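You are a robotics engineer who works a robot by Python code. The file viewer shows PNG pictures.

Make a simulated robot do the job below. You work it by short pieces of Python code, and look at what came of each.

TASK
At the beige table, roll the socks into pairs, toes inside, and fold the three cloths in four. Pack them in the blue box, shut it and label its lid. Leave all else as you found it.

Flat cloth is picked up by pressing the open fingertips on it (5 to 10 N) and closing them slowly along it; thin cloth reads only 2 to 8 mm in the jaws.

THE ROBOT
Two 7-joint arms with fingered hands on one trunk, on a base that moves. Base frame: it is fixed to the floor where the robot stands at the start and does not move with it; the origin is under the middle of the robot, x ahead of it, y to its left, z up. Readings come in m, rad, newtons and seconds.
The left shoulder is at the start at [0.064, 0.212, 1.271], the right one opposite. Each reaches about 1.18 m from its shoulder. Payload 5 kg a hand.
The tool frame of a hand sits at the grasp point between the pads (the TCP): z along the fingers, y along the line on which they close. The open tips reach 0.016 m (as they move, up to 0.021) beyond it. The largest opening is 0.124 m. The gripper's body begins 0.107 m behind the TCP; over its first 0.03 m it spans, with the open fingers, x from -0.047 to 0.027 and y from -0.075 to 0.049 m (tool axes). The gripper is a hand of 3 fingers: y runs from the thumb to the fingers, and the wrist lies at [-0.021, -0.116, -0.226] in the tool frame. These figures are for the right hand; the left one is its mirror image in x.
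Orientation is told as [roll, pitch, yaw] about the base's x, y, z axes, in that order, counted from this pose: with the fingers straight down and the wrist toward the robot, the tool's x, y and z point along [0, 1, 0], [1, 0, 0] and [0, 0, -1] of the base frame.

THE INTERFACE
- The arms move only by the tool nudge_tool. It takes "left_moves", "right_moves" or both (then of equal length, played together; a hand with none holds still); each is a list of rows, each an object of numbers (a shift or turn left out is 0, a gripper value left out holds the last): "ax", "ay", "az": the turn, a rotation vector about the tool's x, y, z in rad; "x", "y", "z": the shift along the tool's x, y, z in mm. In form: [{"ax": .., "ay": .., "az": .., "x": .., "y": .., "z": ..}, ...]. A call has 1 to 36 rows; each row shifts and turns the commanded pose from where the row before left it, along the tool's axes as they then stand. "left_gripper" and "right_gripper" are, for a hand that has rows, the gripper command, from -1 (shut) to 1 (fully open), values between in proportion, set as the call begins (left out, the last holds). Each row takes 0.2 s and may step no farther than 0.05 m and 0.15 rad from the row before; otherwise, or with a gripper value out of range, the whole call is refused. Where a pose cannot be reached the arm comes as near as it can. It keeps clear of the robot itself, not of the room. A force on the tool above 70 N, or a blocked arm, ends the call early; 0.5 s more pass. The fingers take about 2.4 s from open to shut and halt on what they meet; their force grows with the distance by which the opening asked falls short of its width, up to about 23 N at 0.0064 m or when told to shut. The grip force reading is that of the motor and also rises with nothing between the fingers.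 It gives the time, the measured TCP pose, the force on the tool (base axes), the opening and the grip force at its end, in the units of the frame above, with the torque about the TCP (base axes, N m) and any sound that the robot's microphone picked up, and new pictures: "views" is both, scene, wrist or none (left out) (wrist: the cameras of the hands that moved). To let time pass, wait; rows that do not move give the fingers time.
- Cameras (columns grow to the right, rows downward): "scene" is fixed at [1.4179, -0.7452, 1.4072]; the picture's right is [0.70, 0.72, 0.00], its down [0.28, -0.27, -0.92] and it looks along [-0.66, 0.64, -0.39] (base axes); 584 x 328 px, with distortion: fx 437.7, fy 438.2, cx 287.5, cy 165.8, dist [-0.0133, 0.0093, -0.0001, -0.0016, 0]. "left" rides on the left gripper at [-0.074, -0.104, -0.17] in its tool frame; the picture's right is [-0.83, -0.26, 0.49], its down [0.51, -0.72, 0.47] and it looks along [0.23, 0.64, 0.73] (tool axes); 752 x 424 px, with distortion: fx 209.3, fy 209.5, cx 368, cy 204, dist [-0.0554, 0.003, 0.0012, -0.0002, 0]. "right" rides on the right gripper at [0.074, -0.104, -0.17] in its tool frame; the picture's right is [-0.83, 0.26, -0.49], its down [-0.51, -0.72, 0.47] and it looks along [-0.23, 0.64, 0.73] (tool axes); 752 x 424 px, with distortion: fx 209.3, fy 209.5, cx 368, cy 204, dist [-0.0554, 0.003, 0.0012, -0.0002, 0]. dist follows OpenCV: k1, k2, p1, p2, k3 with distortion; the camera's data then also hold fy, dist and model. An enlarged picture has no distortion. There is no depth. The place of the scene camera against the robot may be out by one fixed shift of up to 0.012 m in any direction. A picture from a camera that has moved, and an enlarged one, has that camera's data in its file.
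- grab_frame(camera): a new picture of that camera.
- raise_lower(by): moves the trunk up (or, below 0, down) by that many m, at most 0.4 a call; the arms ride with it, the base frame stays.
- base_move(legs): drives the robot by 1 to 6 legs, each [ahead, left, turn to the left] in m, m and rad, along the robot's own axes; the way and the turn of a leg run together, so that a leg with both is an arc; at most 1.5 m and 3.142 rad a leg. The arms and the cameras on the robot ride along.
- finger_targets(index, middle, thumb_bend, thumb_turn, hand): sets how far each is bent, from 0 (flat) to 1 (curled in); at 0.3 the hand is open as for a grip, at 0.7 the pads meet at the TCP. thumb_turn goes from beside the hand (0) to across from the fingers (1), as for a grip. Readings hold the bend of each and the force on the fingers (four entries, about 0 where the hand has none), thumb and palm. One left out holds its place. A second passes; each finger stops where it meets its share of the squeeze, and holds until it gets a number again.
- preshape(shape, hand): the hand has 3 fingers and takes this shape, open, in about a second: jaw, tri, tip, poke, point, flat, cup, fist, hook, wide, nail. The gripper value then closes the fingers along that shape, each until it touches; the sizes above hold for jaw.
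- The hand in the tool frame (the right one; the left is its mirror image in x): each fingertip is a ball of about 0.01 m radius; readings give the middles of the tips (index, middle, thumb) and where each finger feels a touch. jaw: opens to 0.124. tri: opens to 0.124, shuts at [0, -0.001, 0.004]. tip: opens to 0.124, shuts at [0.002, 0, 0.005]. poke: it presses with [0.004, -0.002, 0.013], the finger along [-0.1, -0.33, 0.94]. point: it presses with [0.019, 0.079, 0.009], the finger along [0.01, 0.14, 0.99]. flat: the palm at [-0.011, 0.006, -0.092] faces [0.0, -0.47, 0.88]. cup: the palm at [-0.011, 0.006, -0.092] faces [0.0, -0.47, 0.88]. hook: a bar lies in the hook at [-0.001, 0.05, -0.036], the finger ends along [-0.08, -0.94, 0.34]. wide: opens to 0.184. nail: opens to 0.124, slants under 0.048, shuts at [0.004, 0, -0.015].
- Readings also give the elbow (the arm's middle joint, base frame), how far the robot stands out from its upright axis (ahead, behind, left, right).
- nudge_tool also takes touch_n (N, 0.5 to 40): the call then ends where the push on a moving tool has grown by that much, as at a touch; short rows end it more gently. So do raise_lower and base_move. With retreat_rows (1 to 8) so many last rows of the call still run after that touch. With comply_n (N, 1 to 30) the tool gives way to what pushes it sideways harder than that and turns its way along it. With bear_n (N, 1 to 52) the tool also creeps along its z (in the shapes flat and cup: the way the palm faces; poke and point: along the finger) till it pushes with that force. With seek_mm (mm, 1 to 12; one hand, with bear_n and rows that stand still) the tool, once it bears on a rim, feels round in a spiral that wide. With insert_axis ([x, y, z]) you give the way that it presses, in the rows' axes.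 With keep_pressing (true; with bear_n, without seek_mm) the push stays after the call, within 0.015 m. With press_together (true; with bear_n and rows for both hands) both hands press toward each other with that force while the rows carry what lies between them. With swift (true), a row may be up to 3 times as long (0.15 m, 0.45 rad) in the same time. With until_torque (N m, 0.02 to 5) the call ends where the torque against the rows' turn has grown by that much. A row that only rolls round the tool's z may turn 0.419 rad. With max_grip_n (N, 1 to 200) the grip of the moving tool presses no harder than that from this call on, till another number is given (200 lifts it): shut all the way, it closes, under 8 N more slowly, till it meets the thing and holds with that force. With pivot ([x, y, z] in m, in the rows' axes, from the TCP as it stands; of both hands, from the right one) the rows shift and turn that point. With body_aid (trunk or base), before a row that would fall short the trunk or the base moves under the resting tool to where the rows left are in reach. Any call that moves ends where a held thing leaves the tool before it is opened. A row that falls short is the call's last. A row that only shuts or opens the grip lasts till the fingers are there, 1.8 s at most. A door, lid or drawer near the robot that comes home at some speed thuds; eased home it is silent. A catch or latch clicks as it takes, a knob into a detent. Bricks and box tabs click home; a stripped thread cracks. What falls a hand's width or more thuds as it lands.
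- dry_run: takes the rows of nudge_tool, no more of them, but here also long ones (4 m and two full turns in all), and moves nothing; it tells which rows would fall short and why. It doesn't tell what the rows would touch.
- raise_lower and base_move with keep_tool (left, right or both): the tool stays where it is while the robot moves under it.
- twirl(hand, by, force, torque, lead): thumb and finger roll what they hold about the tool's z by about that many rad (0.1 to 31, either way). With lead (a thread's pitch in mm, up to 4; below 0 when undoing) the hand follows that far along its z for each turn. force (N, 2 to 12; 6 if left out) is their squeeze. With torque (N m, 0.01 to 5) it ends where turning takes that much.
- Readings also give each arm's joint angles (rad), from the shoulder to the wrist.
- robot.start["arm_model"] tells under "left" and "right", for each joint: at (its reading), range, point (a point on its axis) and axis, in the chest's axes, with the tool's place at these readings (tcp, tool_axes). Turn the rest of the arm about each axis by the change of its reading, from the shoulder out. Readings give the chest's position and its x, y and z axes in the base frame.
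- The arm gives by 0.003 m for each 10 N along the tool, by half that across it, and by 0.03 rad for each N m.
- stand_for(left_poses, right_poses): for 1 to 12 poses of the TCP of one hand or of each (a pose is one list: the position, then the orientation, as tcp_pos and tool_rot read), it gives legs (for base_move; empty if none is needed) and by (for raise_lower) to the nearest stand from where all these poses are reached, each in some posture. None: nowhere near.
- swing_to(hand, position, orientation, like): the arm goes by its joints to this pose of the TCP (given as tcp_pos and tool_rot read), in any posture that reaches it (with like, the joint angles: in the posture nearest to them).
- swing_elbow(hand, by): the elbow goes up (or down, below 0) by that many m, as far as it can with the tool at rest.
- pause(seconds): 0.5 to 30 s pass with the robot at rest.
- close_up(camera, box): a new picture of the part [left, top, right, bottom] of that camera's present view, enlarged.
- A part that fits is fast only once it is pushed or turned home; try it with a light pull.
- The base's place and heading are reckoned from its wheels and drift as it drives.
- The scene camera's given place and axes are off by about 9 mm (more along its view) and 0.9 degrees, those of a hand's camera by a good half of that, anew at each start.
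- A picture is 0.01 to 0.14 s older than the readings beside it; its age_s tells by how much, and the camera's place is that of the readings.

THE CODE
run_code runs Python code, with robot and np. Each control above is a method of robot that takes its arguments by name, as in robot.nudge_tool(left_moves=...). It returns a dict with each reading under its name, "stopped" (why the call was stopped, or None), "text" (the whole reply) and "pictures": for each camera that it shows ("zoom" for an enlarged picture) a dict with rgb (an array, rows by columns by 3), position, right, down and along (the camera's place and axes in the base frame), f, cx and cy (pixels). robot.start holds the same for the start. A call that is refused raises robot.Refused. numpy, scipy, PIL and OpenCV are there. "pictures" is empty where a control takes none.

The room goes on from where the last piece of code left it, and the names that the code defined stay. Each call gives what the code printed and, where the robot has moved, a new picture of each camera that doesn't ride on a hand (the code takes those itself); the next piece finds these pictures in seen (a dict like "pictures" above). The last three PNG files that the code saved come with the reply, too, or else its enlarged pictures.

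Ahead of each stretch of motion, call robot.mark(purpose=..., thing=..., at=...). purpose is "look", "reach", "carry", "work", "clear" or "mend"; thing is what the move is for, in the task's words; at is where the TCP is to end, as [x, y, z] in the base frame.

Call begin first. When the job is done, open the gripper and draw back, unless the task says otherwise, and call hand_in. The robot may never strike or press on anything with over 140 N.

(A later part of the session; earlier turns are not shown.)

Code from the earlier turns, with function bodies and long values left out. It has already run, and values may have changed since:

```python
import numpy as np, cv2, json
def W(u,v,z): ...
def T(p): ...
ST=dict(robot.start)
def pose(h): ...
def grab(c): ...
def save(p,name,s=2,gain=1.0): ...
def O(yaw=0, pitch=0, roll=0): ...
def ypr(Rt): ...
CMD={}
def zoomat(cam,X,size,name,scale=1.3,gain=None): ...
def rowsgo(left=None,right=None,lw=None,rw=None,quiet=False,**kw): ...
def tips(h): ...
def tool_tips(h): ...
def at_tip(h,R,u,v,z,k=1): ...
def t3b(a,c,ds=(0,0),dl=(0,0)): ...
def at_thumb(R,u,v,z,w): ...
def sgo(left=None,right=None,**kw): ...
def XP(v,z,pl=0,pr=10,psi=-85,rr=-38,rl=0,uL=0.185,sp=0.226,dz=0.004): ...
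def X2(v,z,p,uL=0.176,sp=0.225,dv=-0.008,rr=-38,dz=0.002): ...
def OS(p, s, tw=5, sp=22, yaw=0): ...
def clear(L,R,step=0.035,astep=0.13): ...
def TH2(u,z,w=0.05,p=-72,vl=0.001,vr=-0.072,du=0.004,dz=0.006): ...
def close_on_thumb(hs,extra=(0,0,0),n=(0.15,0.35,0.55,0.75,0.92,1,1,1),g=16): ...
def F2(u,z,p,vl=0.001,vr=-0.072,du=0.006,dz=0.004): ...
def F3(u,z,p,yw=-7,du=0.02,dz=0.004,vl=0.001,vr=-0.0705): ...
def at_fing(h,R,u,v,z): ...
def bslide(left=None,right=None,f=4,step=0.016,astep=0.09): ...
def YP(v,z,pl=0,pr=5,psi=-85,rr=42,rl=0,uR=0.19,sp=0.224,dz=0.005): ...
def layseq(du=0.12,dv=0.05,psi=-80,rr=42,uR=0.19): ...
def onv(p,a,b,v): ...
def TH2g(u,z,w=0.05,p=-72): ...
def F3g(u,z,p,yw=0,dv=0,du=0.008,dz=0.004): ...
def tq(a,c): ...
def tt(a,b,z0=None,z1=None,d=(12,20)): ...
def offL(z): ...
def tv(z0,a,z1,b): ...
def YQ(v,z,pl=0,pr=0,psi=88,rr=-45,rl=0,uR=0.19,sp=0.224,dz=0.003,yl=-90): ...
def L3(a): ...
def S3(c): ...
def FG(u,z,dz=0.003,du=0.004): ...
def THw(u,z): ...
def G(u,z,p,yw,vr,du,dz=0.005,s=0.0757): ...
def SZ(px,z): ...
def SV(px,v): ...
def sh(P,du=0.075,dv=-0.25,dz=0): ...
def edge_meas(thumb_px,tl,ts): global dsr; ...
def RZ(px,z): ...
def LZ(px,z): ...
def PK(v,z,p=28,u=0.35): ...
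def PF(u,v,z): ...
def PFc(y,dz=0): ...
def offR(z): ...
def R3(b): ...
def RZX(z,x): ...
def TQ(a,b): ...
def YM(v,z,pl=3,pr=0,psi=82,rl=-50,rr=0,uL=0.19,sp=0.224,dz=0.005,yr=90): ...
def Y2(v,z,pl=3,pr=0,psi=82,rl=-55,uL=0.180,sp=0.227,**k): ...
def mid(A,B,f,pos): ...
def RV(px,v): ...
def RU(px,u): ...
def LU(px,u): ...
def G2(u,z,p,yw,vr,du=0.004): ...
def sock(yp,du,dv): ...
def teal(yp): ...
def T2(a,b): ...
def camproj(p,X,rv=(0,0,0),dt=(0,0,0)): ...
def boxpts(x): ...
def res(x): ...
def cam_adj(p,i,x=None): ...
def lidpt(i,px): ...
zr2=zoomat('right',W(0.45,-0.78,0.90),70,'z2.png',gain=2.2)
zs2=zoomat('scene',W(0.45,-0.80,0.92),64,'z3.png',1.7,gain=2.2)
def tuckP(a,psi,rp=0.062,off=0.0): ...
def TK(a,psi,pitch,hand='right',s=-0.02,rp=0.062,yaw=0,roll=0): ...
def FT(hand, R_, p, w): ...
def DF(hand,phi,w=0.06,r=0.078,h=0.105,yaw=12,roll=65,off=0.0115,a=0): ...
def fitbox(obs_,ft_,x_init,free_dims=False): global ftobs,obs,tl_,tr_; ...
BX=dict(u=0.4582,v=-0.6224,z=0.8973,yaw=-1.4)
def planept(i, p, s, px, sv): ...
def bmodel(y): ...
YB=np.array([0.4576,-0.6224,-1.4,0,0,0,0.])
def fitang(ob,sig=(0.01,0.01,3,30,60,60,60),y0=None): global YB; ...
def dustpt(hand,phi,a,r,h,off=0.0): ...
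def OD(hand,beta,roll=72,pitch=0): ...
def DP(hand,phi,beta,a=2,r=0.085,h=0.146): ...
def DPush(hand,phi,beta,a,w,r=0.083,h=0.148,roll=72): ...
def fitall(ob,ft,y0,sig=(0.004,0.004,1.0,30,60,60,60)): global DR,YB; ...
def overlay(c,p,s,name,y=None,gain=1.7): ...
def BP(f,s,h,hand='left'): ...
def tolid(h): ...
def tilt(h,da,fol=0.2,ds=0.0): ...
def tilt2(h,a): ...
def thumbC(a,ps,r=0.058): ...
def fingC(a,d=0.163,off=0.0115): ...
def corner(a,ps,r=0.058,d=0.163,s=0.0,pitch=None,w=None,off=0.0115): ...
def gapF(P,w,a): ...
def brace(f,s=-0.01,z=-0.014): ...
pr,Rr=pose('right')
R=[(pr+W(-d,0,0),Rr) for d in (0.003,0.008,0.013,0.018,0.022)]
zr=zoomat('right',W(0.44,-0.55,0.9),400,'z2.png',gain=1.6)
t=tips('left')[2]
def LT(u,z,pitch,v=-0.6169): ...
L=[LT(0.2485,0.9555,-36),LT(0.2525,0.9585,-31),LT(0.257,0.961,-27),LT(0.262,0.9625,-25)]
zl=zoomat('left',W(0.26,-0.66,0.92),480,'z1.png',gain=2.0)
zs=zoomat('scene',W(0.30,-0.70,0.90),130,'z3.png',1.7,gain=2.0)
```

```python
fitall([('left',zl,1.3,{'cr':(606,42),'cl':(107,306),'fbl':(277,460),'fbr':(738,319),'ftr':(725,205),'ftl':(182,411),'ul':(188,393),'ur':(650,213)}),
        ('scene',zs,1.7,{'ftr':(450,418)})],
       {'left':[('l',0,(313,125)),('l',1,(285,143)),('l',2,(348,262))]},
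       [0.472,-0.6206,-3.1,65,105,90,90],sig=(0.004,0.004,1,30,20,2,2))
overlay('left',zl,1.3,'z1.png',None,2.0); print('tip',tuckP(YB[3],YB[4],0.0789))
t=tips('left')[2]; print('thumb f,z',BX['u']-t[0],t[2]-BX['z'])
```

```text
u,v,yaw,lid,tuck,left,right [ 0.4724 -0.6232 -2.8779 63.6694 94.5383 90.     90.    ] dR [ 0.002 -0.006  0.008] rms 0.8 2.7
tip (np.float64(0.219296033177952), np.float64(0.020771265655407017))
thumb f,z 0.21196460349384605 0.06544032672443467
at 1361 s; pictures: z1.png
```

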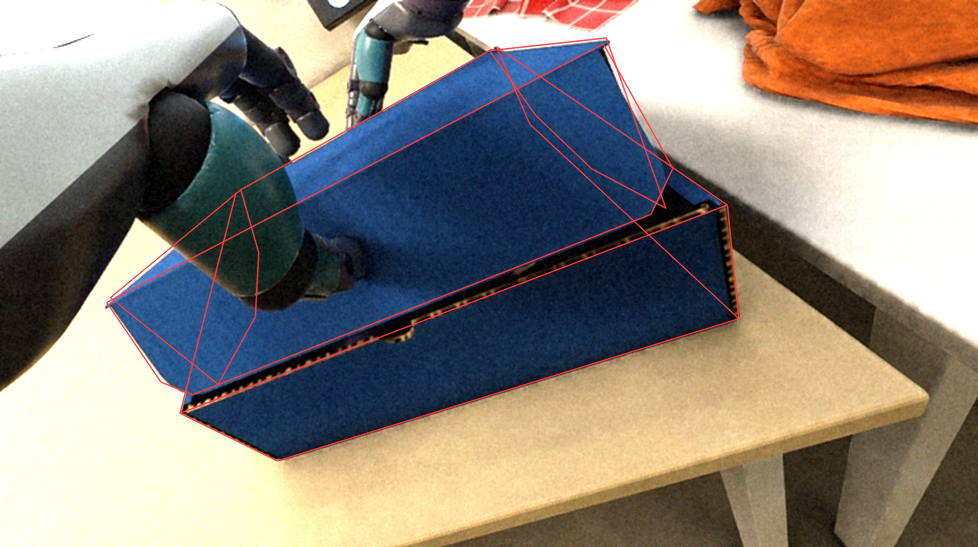

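```python
def LP(rho,th_,pitch): return LT(BX['u']-rho*np.sin(np.radians(th_)),BX['z']+rho*np.cos(np.radians(th_)),pitch,v=-0.6175)
L=[LP(0.219,73.5,-25),LP(0.2165,75,-26),LP(0.2155,77,-28)]
r=rowsgo(left=L,touch_n=8)
print(tips('left'),ST.get('left_touch'),ST['right_finger forces'])
zl=zoomat('left',W(0.26,-0.66,0.92),480,'z1.png',gain=2.0); zl2=zoomat('left',W(0.25,-0.76,0.90),110,'z2.png',gain=2.4); zs=zoomat('scene',W(0.28,-0.76,0.90),70,'z3.png',1.7,gain=2.6)
```

```text
t=1362.1 stopped=None
 left: [ 0.2989 -0.6184  0.971 ] ypr=[ -2.6 -28.1   0.1] F=[-8.3  0.1  4. ] w=0.0596 gf=0.1 ff=[0.0, 0.1, 0.0, 0.0, 8.6, 0.1] elb=[-0.01 -0.16  1.09] q=[ 0.96  0.6  -1.35  2.09 -0.19 -1.42  1.4 ] 
[[ 0.3351 -0.6284  0.9856]
 [ 0.3372 -0.6041  0.9855]
 [ 0.2655 -0.6163  0.9488]] [None, None, [0.001, -0.0318, 0.0074]] [0.0, 0.1, 0.0, 0.0, 6.9, 0.0]
at 1362 s; pictures: scene, z1.png, z2.png, z3.png
```

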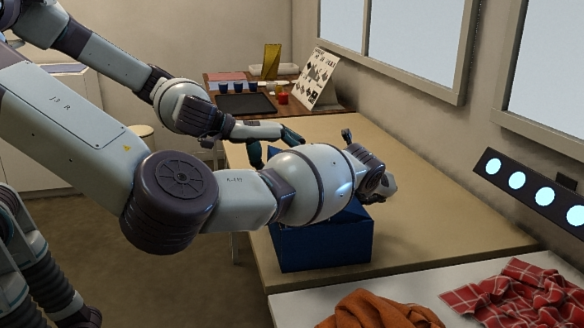

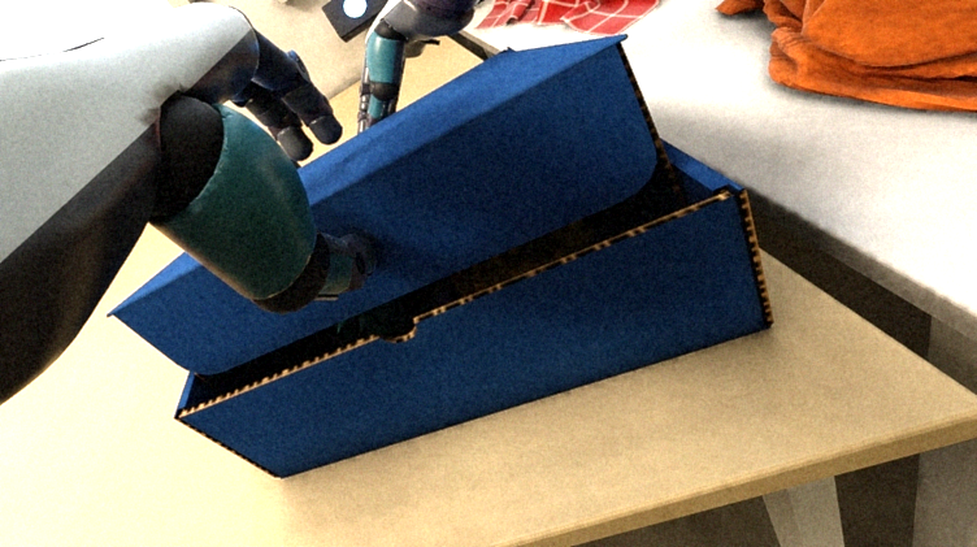

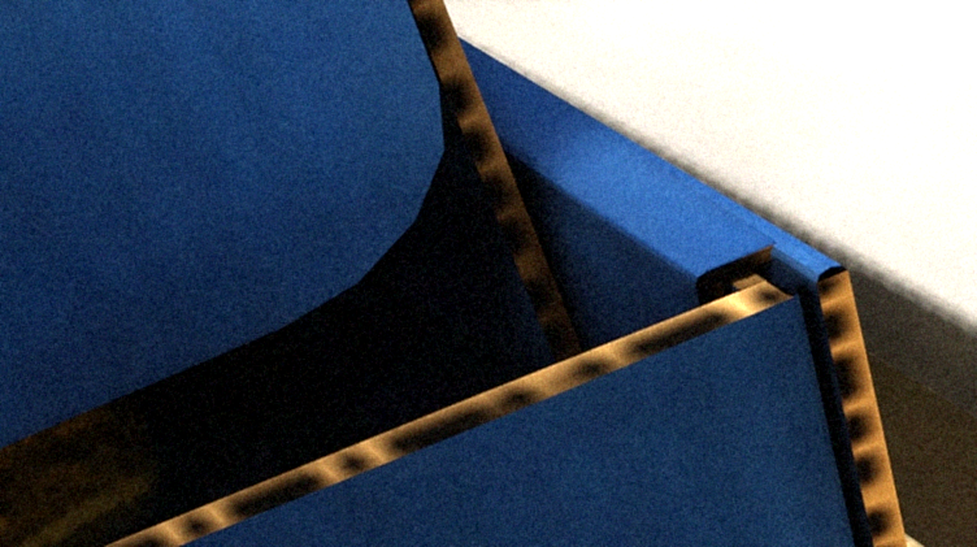

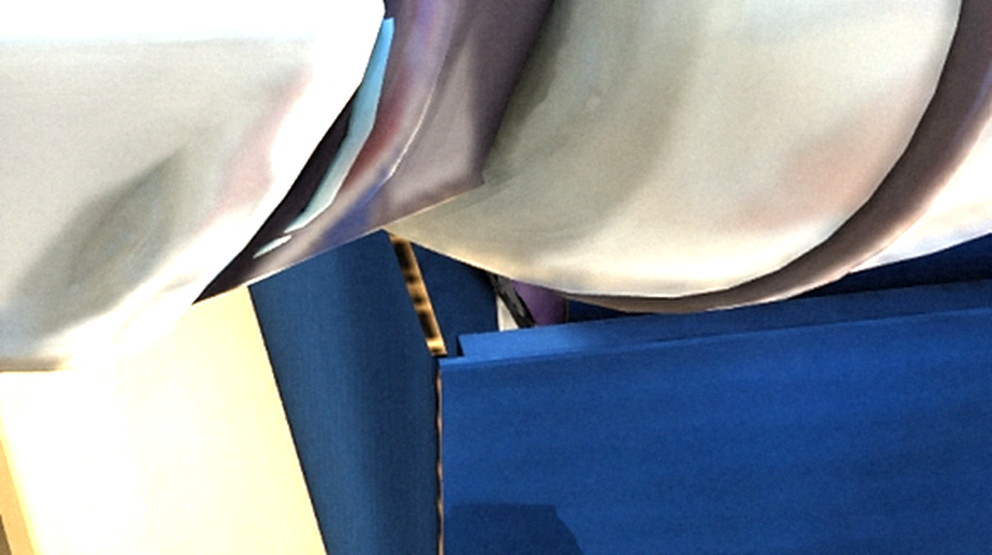

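```python
L=[LP(0.2125,78,-29),LP(0.2135,80.5,-31),LP(0.2145,83,-33),LP(0.2155,85,-35)]
r=rowsgo(left=L,touch_n=8)
print(tips('left'),ST.get('left_touch'),ST['right_finger forces'])
zl=zoomat('left',W(0.26,-0.66,0.91),520,'z1.png',gain=2.0); zs=zoomat('scene',W(0.28,-0.76,0.90),70,'z3.png',1.7,gain=2.6)
```

```text
t=1363.8 stopped=None
 left: [ 0.2898 -0.6185  0.9406] ypr=[ -2.9 -34.9   0.3] F=[-6.   1.7  1.3] w=0.0603 gf=0.0 ff=[0.1, 0.1, 0.0, 0.0, 6.1, 0.0] elb=[-0.03 -0.16  1.07] q=[ 0.89  0.6  -1.41  2.07 -0.41 -1.38  1.48] 
[[ 0.324  -0.6286  0.9594]
 [ 0.3262 -0.6043  0.9594]
 [ 0.258  -0.6172  0.9149]] [None, None, [0.0006, -0.0326, 0.0072]] [0.0, 0.1, 0.1, 0.1, 5.2, 0.1]
at 1364 s; pictures: scene, z1.png, z3.png
```

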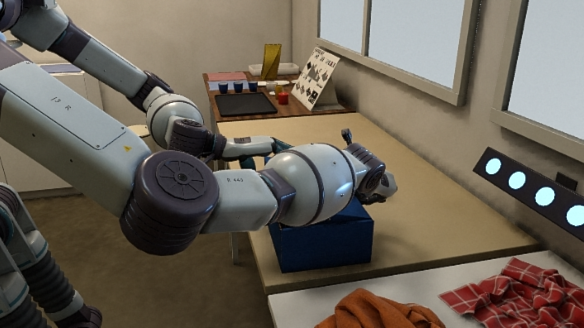

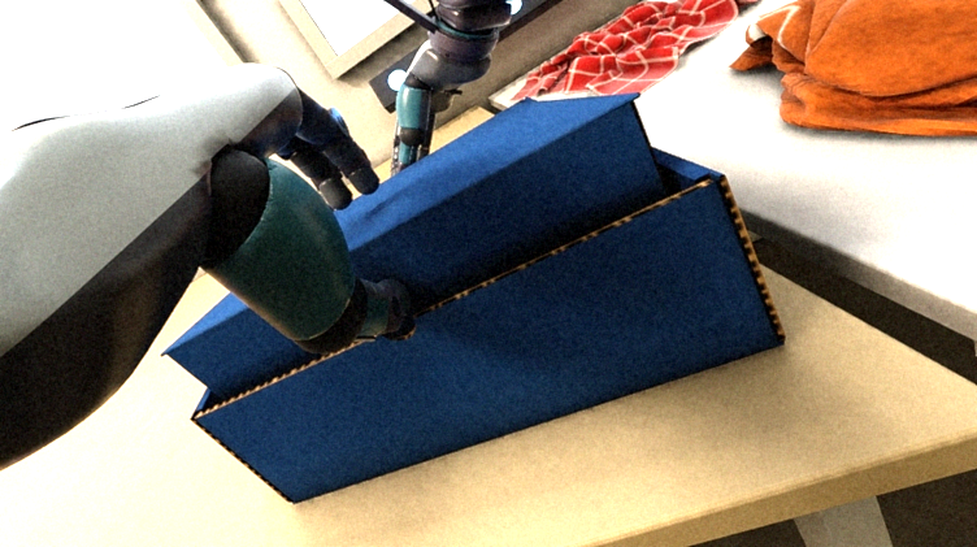

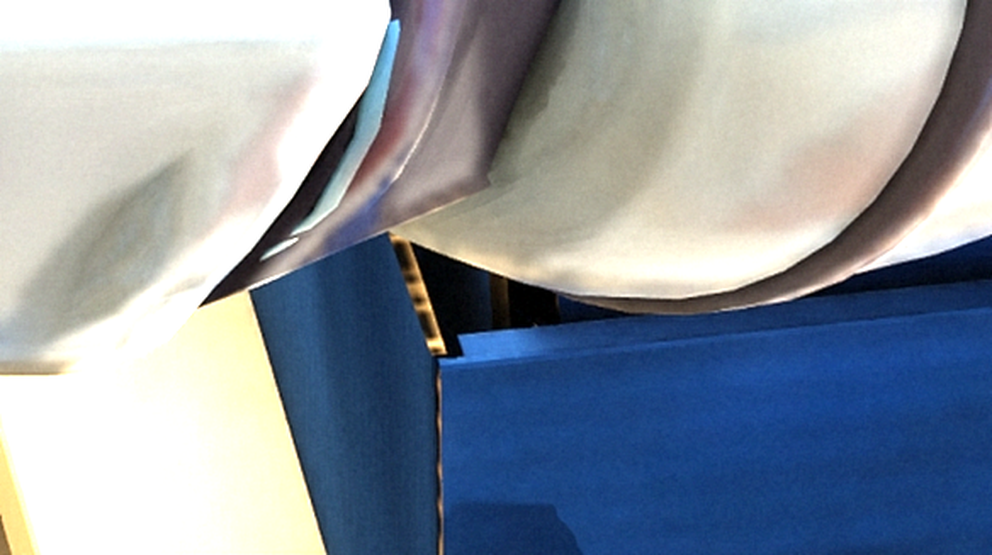

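```python
L=[LT(0.2575,0.9155,-30,v=-0.6172),LT(0.256,0.916,-24.5,v=-0.6172)]
r=rowsgo(left=L)
g=tips('left')[:2].mean(0); f0,z0=BX['u']-g[0],g[2]-BX['z']; print('fingers f,z',f0,z0)
rho0,th0=np.hypot(f0,z0),np.degrees(np.arctan2(f0,z0))
def LF(th_,pitch,w): return FT('left',O(-2.8,pitch,0),(BX['u']-rho0*np.sin(np.radians(th_)),g[1],BX['z']+rho0*np.cos(np.radians(th_))),w)
r=rowsgo(left=[LF(th0+1,-22,0.07),LF(th0+2.5,-20,0.08),LF(th0+4,-18,0.09),LF(th0+6,-17,0.09)],lw=0.09)
print(tips('left'))
r=rowsgo(left=[LF(t,-17,0.09) for t in np.linspace(th0+7,88.5,8)],touch_n=10)
print(tips('left'),ST.get('left_touch'))
zl=zoomat('left',W(0.28,-0.66,0.89),520,'z1.png',gain=1.8); zr=zoomat('right',W(0.40,-0.55,0.9),520,'z2.png',gain=1.5); zs=zoomat('scene',W(0.33,-0.76,0.90),130,'z3.png',1.7,gain=2.2)
```

```text
t=1364.8 stopped=None
 left: [ 0.2919 -0.6185  0.9355] ypr=[ -2.4 -24.8  -0.3] F=[-5.5  1.1  1.9] w=0.0614 gf=0.1 ff=[0.0, 0.1, 0.0, 0.0, 5.6, 0.1] elb=[-0.02 -0.16  1.08] q=[ 0.92  0.59 -1.35  2.06 -0.17 -1.39  1.4 ] 
fingers f,z 0.1424423634059554 0.050532559419442125
t=1366.0 stopped=None
 left: [ 0.2733 -0.6185  0.9212] ypr=[ -2.5 -17.6   0.1] F=[ 0.8 -0.3  3.2] w=0.0929 gf=0.1 ff=[0.4, 3.0, 0.1, 0.1, 0.1, 0.0] elb=[-0.01 -0.16  1.09] q=[ 0.94  0.59 -1.34  2.07 -0.03 -1.43  1.36] 
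[[ 0.3268 -0.629   0.9326]
 [ 0.3299 -0.6052  0.9334]
 [ 0.2209 -0.616   0.9007]]
t=1368.2 stopped=None
 left: [ 0.266  -0.6178  0.8921] ypr=[ -3.  -17.5  -0.1] F=[-1.   0.2 10.2] w=0.0918 gf=0.1 ff=[0.0, 10.1, 0.0, 0.0, 0.0, 0.1] elb=[-0.02 -0.16  1.08] q=[ 0.91  0.59 -1.37  2.04 -0.07 -1.39  1.39] 
[[ 0.3193 -0.6288  0.9034]
 [ 0.3201 -0.6046  0.9055]
 [ 0.2135 -0.6149  0.8717]] [None, [0.0134, 0.054, 0.0153], None]
at 1368 s; pictures: scene, z1.png, z2.png, z3.png
```

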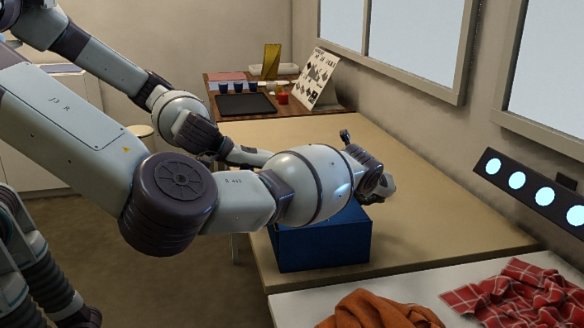

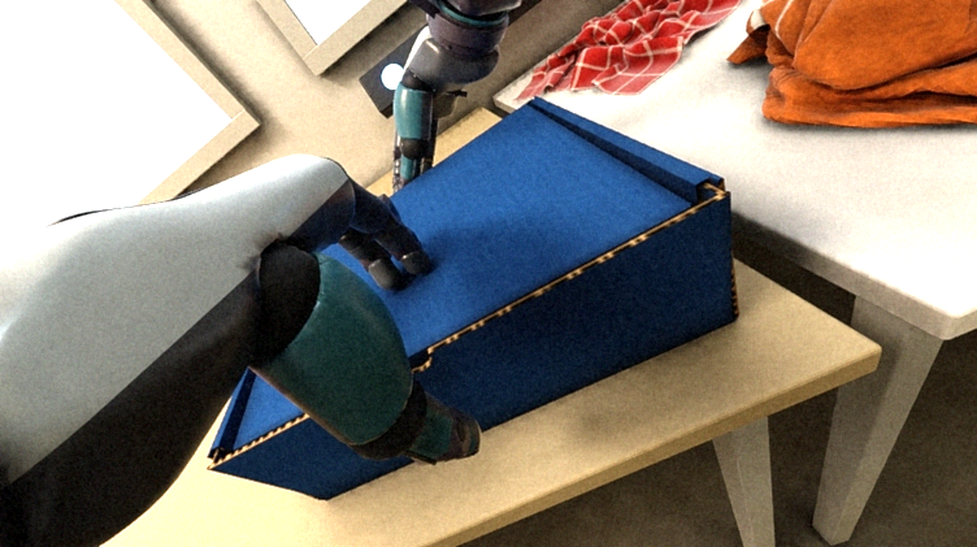

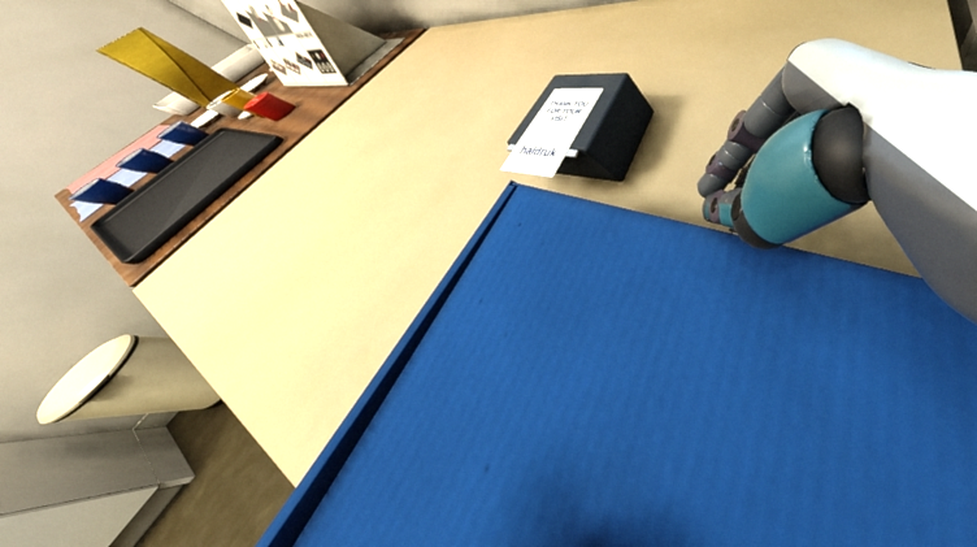

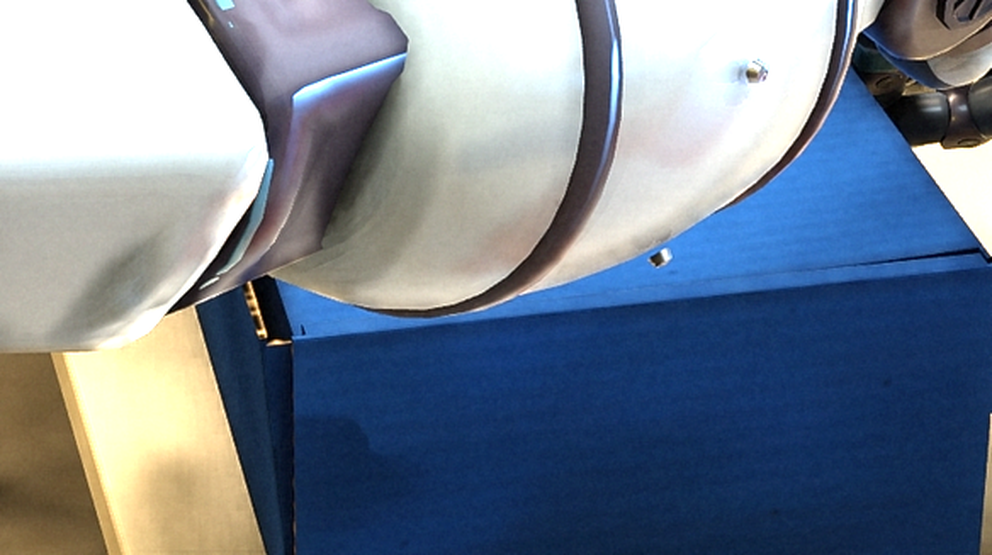

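```python
save(grab('left'),'a.png',1.6,1.3); save(grab('right'),'b.png',1.6,1.1); save(grab('scene'),'c.png',2,1.0)
print(tips('left'),tips('right'))
for h in('left','right'):
    p,R_=pose(h); print(h,T(p),ypr(R_),ST[h+'_joint angles'],T(ST[h+'_contact_force']))
```

```text
[[ 0.3193 -0.6288  0.9034]
 [ 0.3201 -0.6046  0.9055]
 [ 0.2135 -0.6149  0.8717]] [[ 0.4963 -0.6151  0.8717]
 [ 0.4911 -0.6328  0.8553]
 [ 0.4837 -0.6239  0.8696]]
left [ 0.266  -0.6178  0.8921] [ -3.  -17.5  -0.1] [0.908, 0.593, -1.37, 2.042, -0.07, -1.389, 1.389] [-0.9584  0.2479 10.2   ]
right [ 0.4907 -0.6242  0.8705] [ 1.4  9.8 44.9] [1.031, 0.483, -1.098, 1.18, 1.346, -0.646, 0.691] [1.9723 0.0012 1.    ]
at 1368 s; pictures: a.png, b.png, c.png
```

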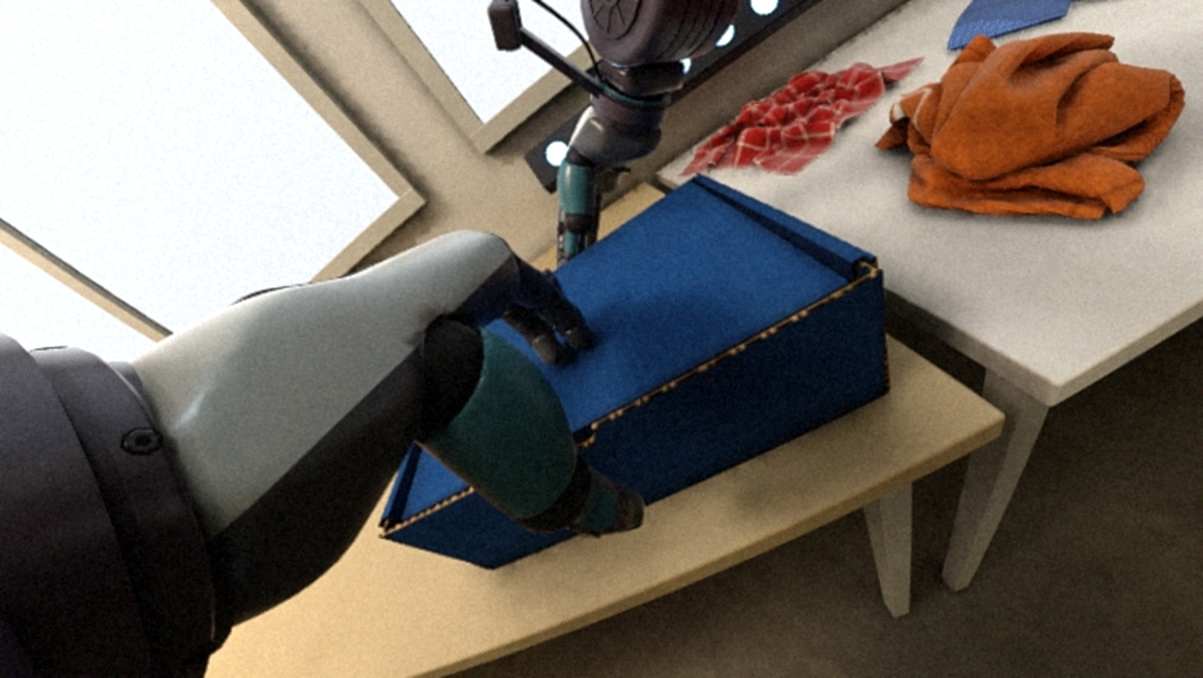

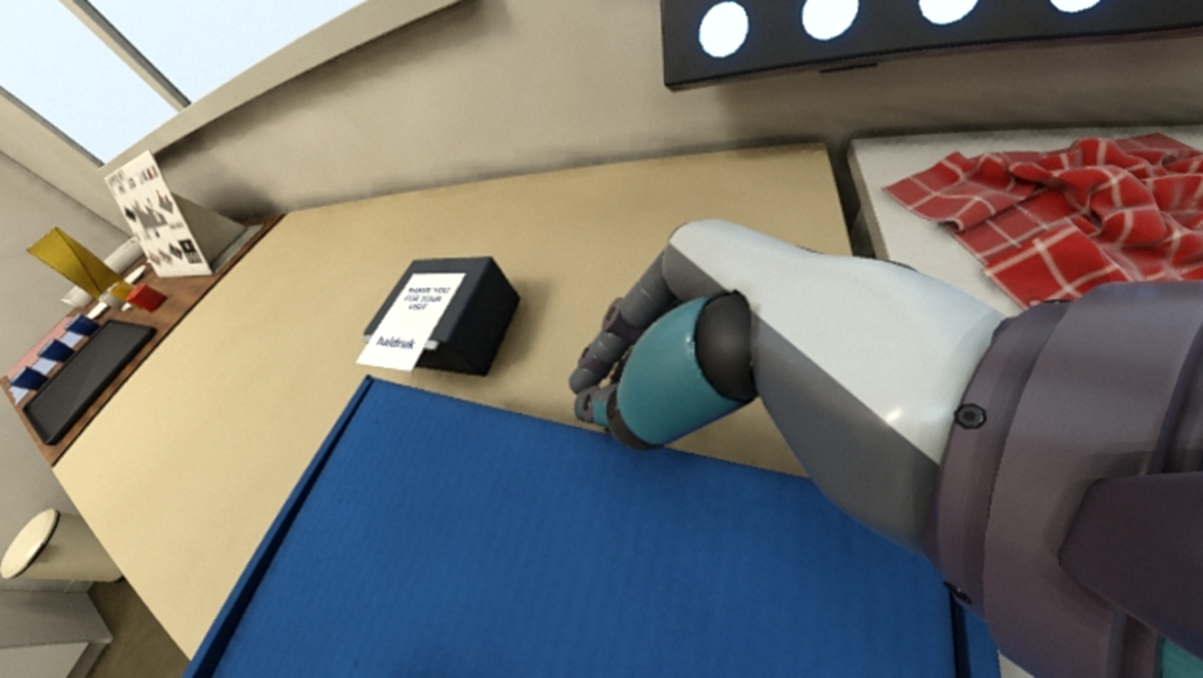

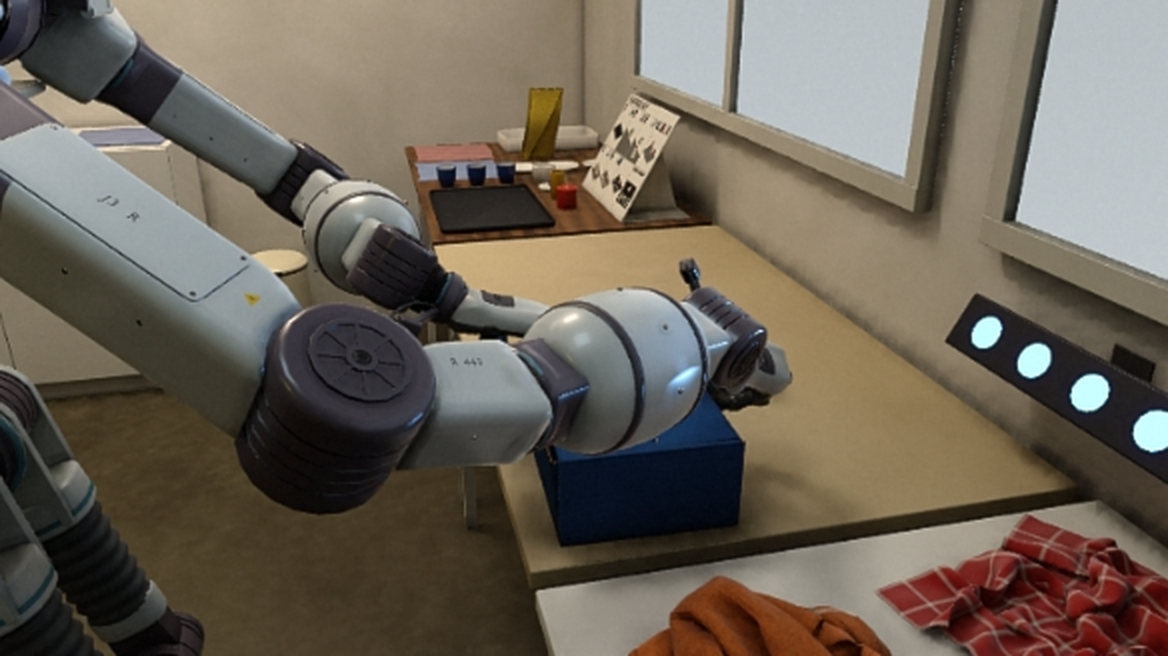

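```python
zA=zoomat('right',W(0.54,-0.39,0.856),150,'z1.png',1.5)
print(zA['position'],T(zA['position']),zA['f'])
```

```text
[0.8112 0.0108 1.0596] [ 0.421  -0.6935  1.0596] 975.6
at 1368 s; pictures: z1.png
```

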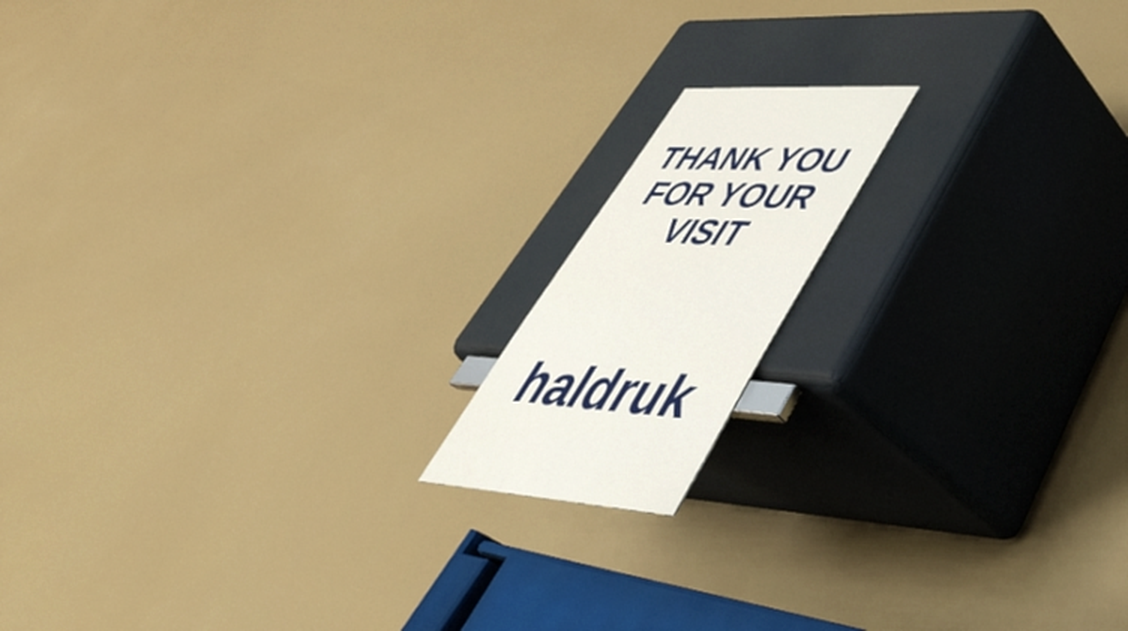

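```python
CMD.clear()
robot.mark(purpose='clear',thing='lid of the blue box',at=list(W(0.258,-0.605,0.95)))
r=sgo(left=[(W(0.265,-0.618,0.912),O(-3,-17.5,0)),(W(0.258,-0.605,0.95),O(-3,-22,0))],step=[0.012,0.025])
save(grab('left'),'a.png',1.6,1.3); save(grab('right'),'b.png',1.6,1.1)
```

```text
t=1369.8 stopped=None
 left: [ 0.2588 -0.6043  0.9464] ypr=[ -2.7 -21.   -0.1] F=[-0.1  0.2 -0.3] w=0.0918 gf=0.2 ff=[0.0, 0.1, 0.1, 0.0, 0.0, 0.0] elb=[-0.02 -0.14  1.09] q=[ 0.93  0.64 -1.35  2.15 -0.08 -1.45  1.38] 
  err left [ 0.8  0.7 -3.6] 1.0
at 1370 s; pictures: scene, a.png, b.png
```

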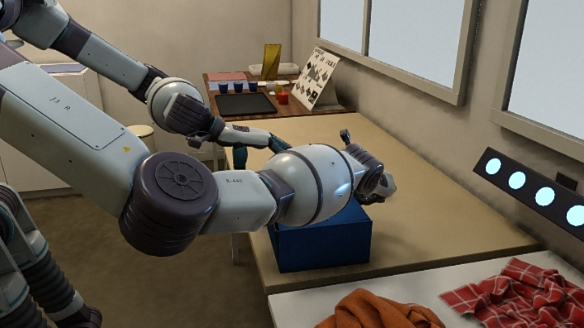

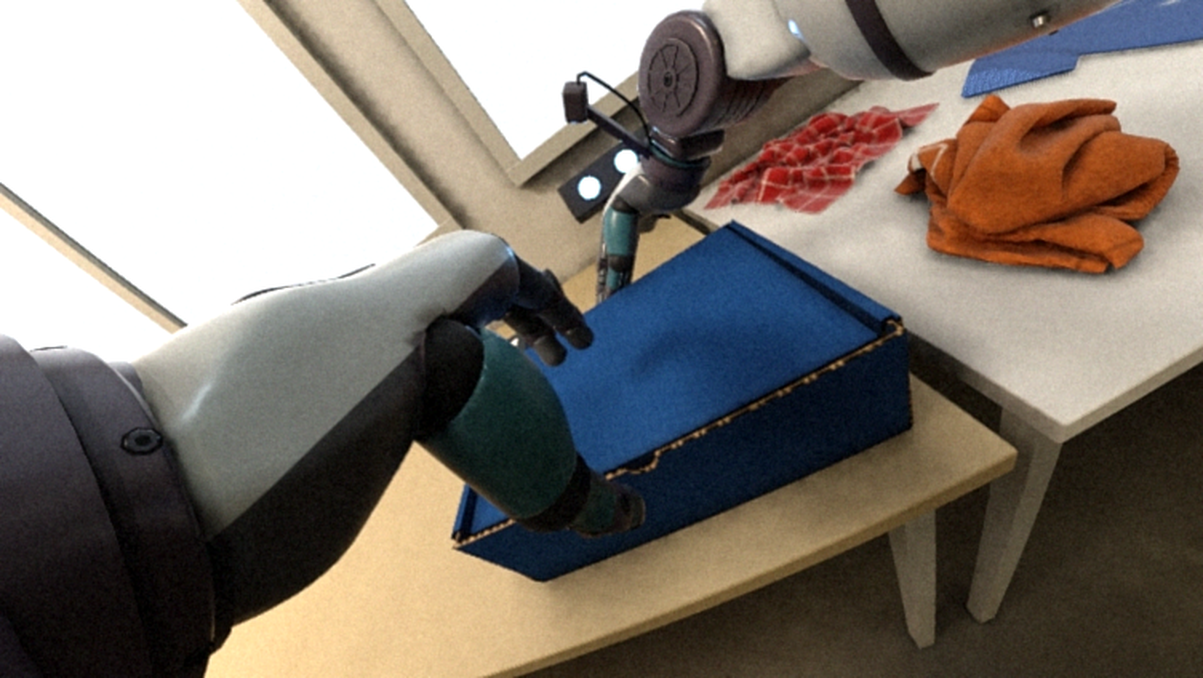

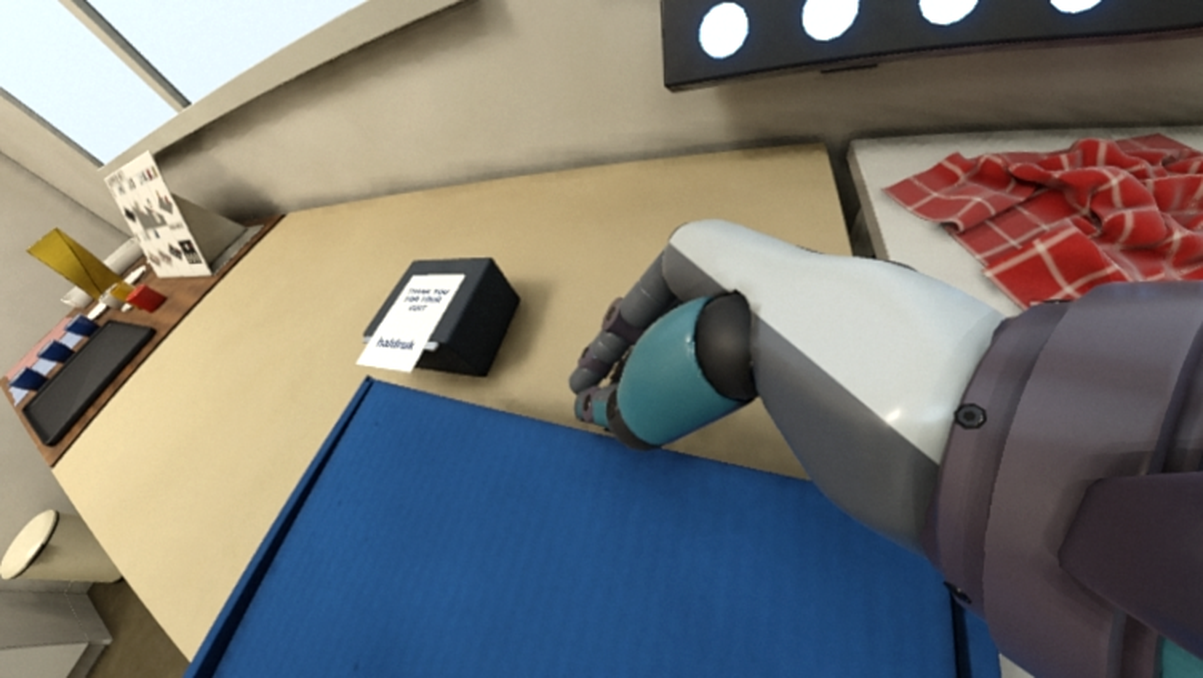

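```python
zl=zoomat('left',W(0.25,-0.78,0.89),130,'z1.png',1.5,2.0)
z2=zoomat('left',W(0.255,-0.45,0.89),130,'z2.png',1.5,2.0)
zs=zoomat('scene',W(0.33,-0.78,0.86),150,'z3.png',1.9,1.6)
```

```text
at 1370 s; pictures: z1.png, z2.png, z3.png
```

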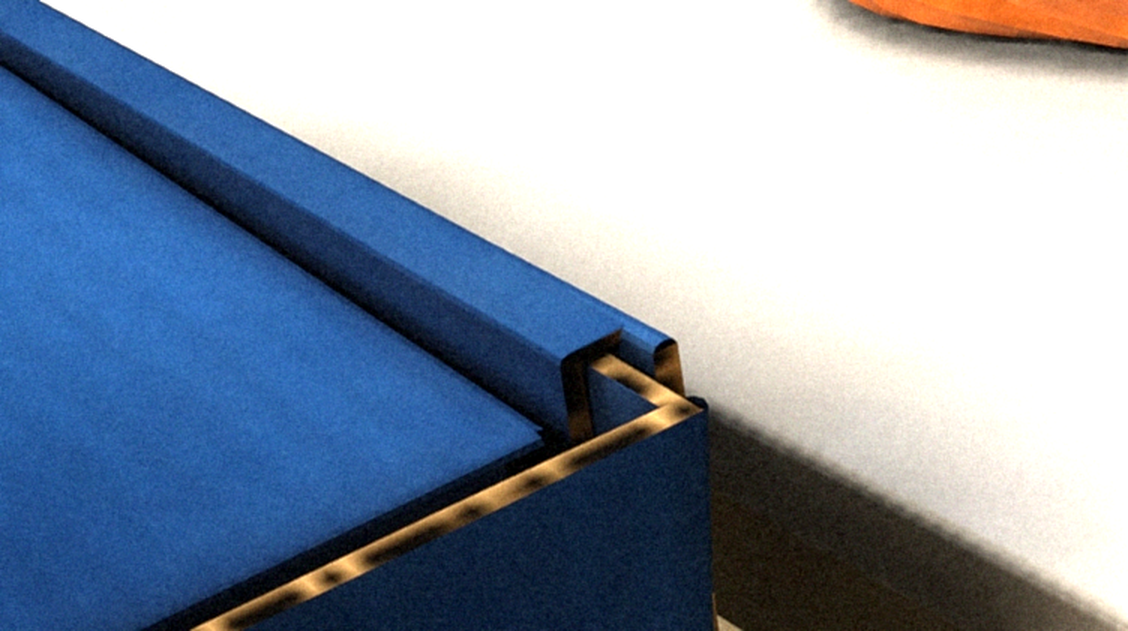

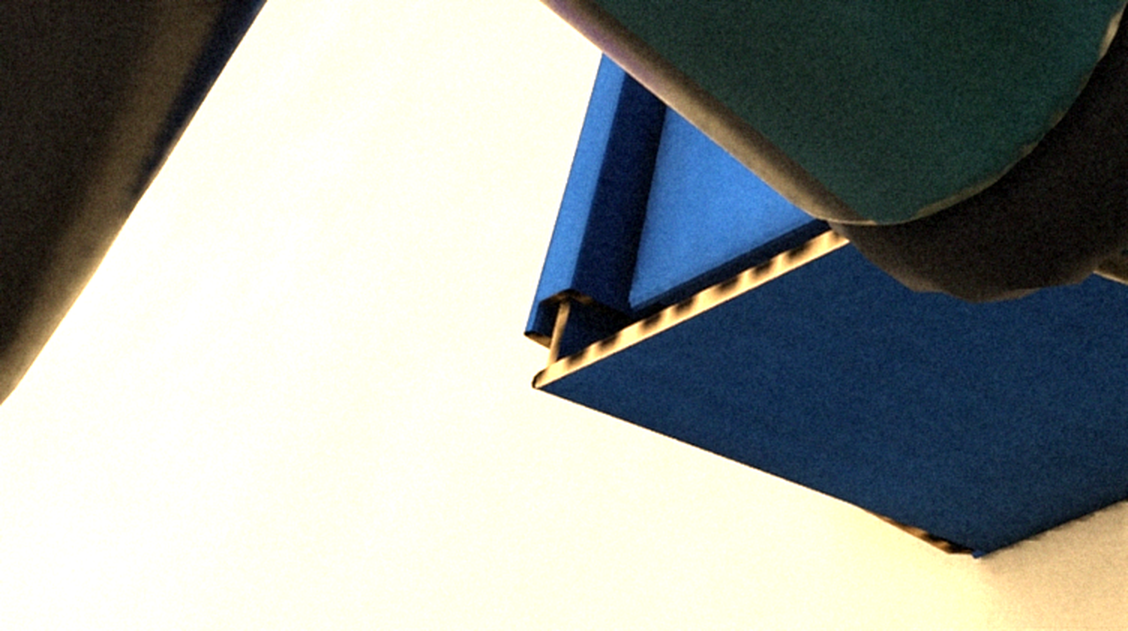

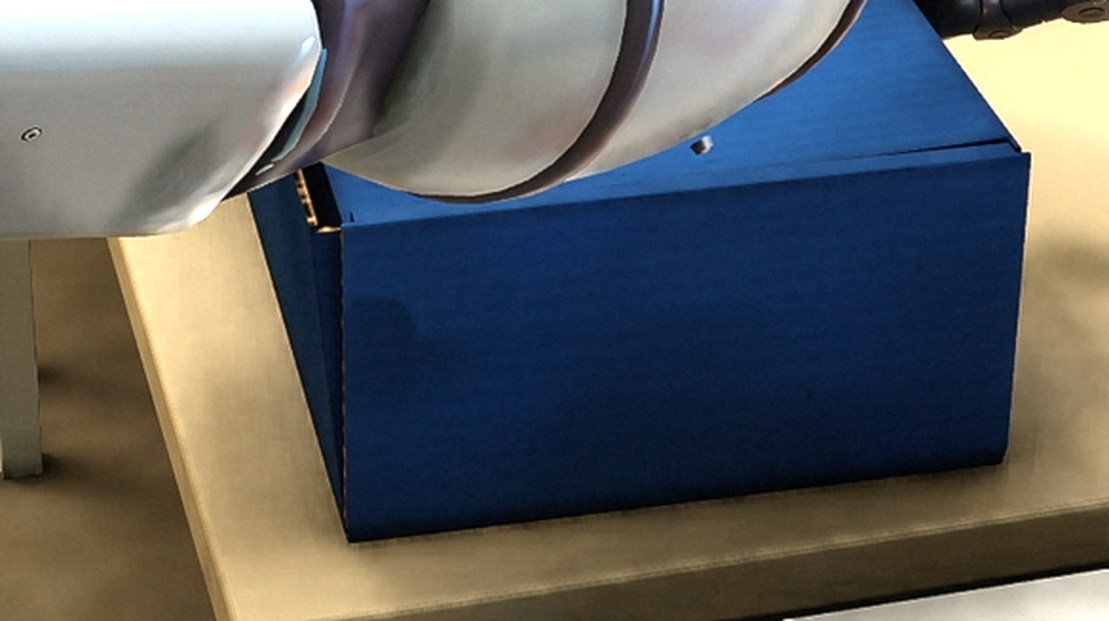

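```python
import os,glob,time
print(os.getcwd())
fs=sorted(glob.glob('*.png'),key=os.path.getmtime)
print([(f,int(time.time()-os.path.getmtime(f))) for f in fs])
pics=[]
for k,v in list(globals().items()):
    if isinstance(v,dict) and 'rgb' in v: pics.append((k,v['rgb'].shape,T(v['position']).round(2).tolist(),round(v['f'])))
for p in pics: print(p)
print(robot.start['pictures'].keys())
```

```text
/workdir/runs/start0
[('scene.png', 34884), ('left.png', 34882), ('right.png', 34881), ('o2.png', 28622), ('s.png', 27814), ('l.png', 26060), ('r.png', 26060), ('o1.png', 3023), ('c_scene.png', 2576), ('c_left.png', 2373), ('c_right.png', 2371), ('c.png', 57), ('a.png', 30), ('b.png', 28), ('z1.png', 19), ('z2.png', 17), ('z3.png', 15)]
('z1', (421, 752, 3), [0.12, 0.15, 1.08], 1736)
('z2', (421, 752, 3), [0.1, -0.67, 1.07], 1065)
('z3', (327, 584, 3), [0.08, -1.6, 1.41], 5112)
('L2', (424, 752, 3), [0.3, 0.05, 1.19], 209)
('L4', (424, 752, 3), [0.54, 0.45, 1.04], 209)
('R4', (424, 752, 3), [0.52, 0.06, 1.04], 209)
('L5', (424, 752, 3), [0.49, 0.42, 1.06], 209)
('R5', (424, 752, 3), [0.45, 0.08, 1.06], 209)
('q', (421, 752, 3), [0.06, -0.87, 1.33], 339)
('zl', (421, 752, 3), [0.1, -0.67, 1.07], 1042)
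('zr', (421, 752, 3), [0.42, -0.69, 1.06], 232)
('zs', (327, 584, 3), [0.08, -1.6, 1.41], 1701)
('L6', (424, 752, 3), [0.64, 0.4, 1.05], 209)
('R6', (424, 752, 3), [0.63, 0.05, 1.05], 209)
('zl2', (421, 752, 3), [0.12, -0.68, 1.07], 1200)
('zr2', (421, 752, 3), [0.06, -0.86, 1.32], 2244)
('zs2', (327, 584, 3), [0.08, -1.6, 1.41], 3979)
('zr_a', (421, 752, 3), [0.4, -0.22, 1.09], 483)
('zlA', (421, 752, 3), [0.33, 0.27, 1.1], 1017)
('zlB', (421, 752, 3), [0.35, 0.22, 1.12], 900)
('zc', (421, 752, 3), [0.35, 0.22, 1.12], 2207)
('zlC', (421, 752, 3), [0.28, 0.19, 1.05], 1184)
('zlD', (421, 752, 3), [0.29, 0.17, 1.04], 1186)
('zlE', (421, 752, 3), [0.3, 0.14, 1.03], 1191)
('s0', (328, 584, 3), [0.08, -1.6, 1.41], 438)
('s1', (328, 584, 3), [0.08, -1.6, 1.41], 438)
('zl0', (421, 752, 3), [0.19, 0.22, 1.0], 769)
('zl1', (421, 752, 3), [0.31, 0.17, 0.99], 765)
('zz', (421, 752, 3), [0.31, 0.17, 0.99], 2408)
('zz0', (421, 752, 3), [0.31, 0.17, 0.99], 2408)
('zprev', (421, 752, 3), [0.21, 0.08, 1.07], 1184)
('zf', (421, 752, 3), [0.05, -0.71, 1.31], 1032)
('P_scene', (328, 584, 3), [0.08, -1.6, 1.41], 438)
('P_left', (424, 752, 3), [0.08, -0.26, 1.14], 209)
('P_right', (424, 752, 3), [0.06, -0.86, 1.32], 209)
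('zA', (421, 752, 3), [0.42, -0.69, 1.06], 976)
dict_keys(['scene', 'right', 'left'])
at 1370 s; pictures: none, as the robot has not moved
```

```python
save(zs2,'z1.png',1.7,1.5); save(zl2,'z2.png',1.4,1.5); save(zr2,'z3.png',1.4,1.3)
```

```text
at 1370 s; pictures: z1.png, z2.png, z3.png
```

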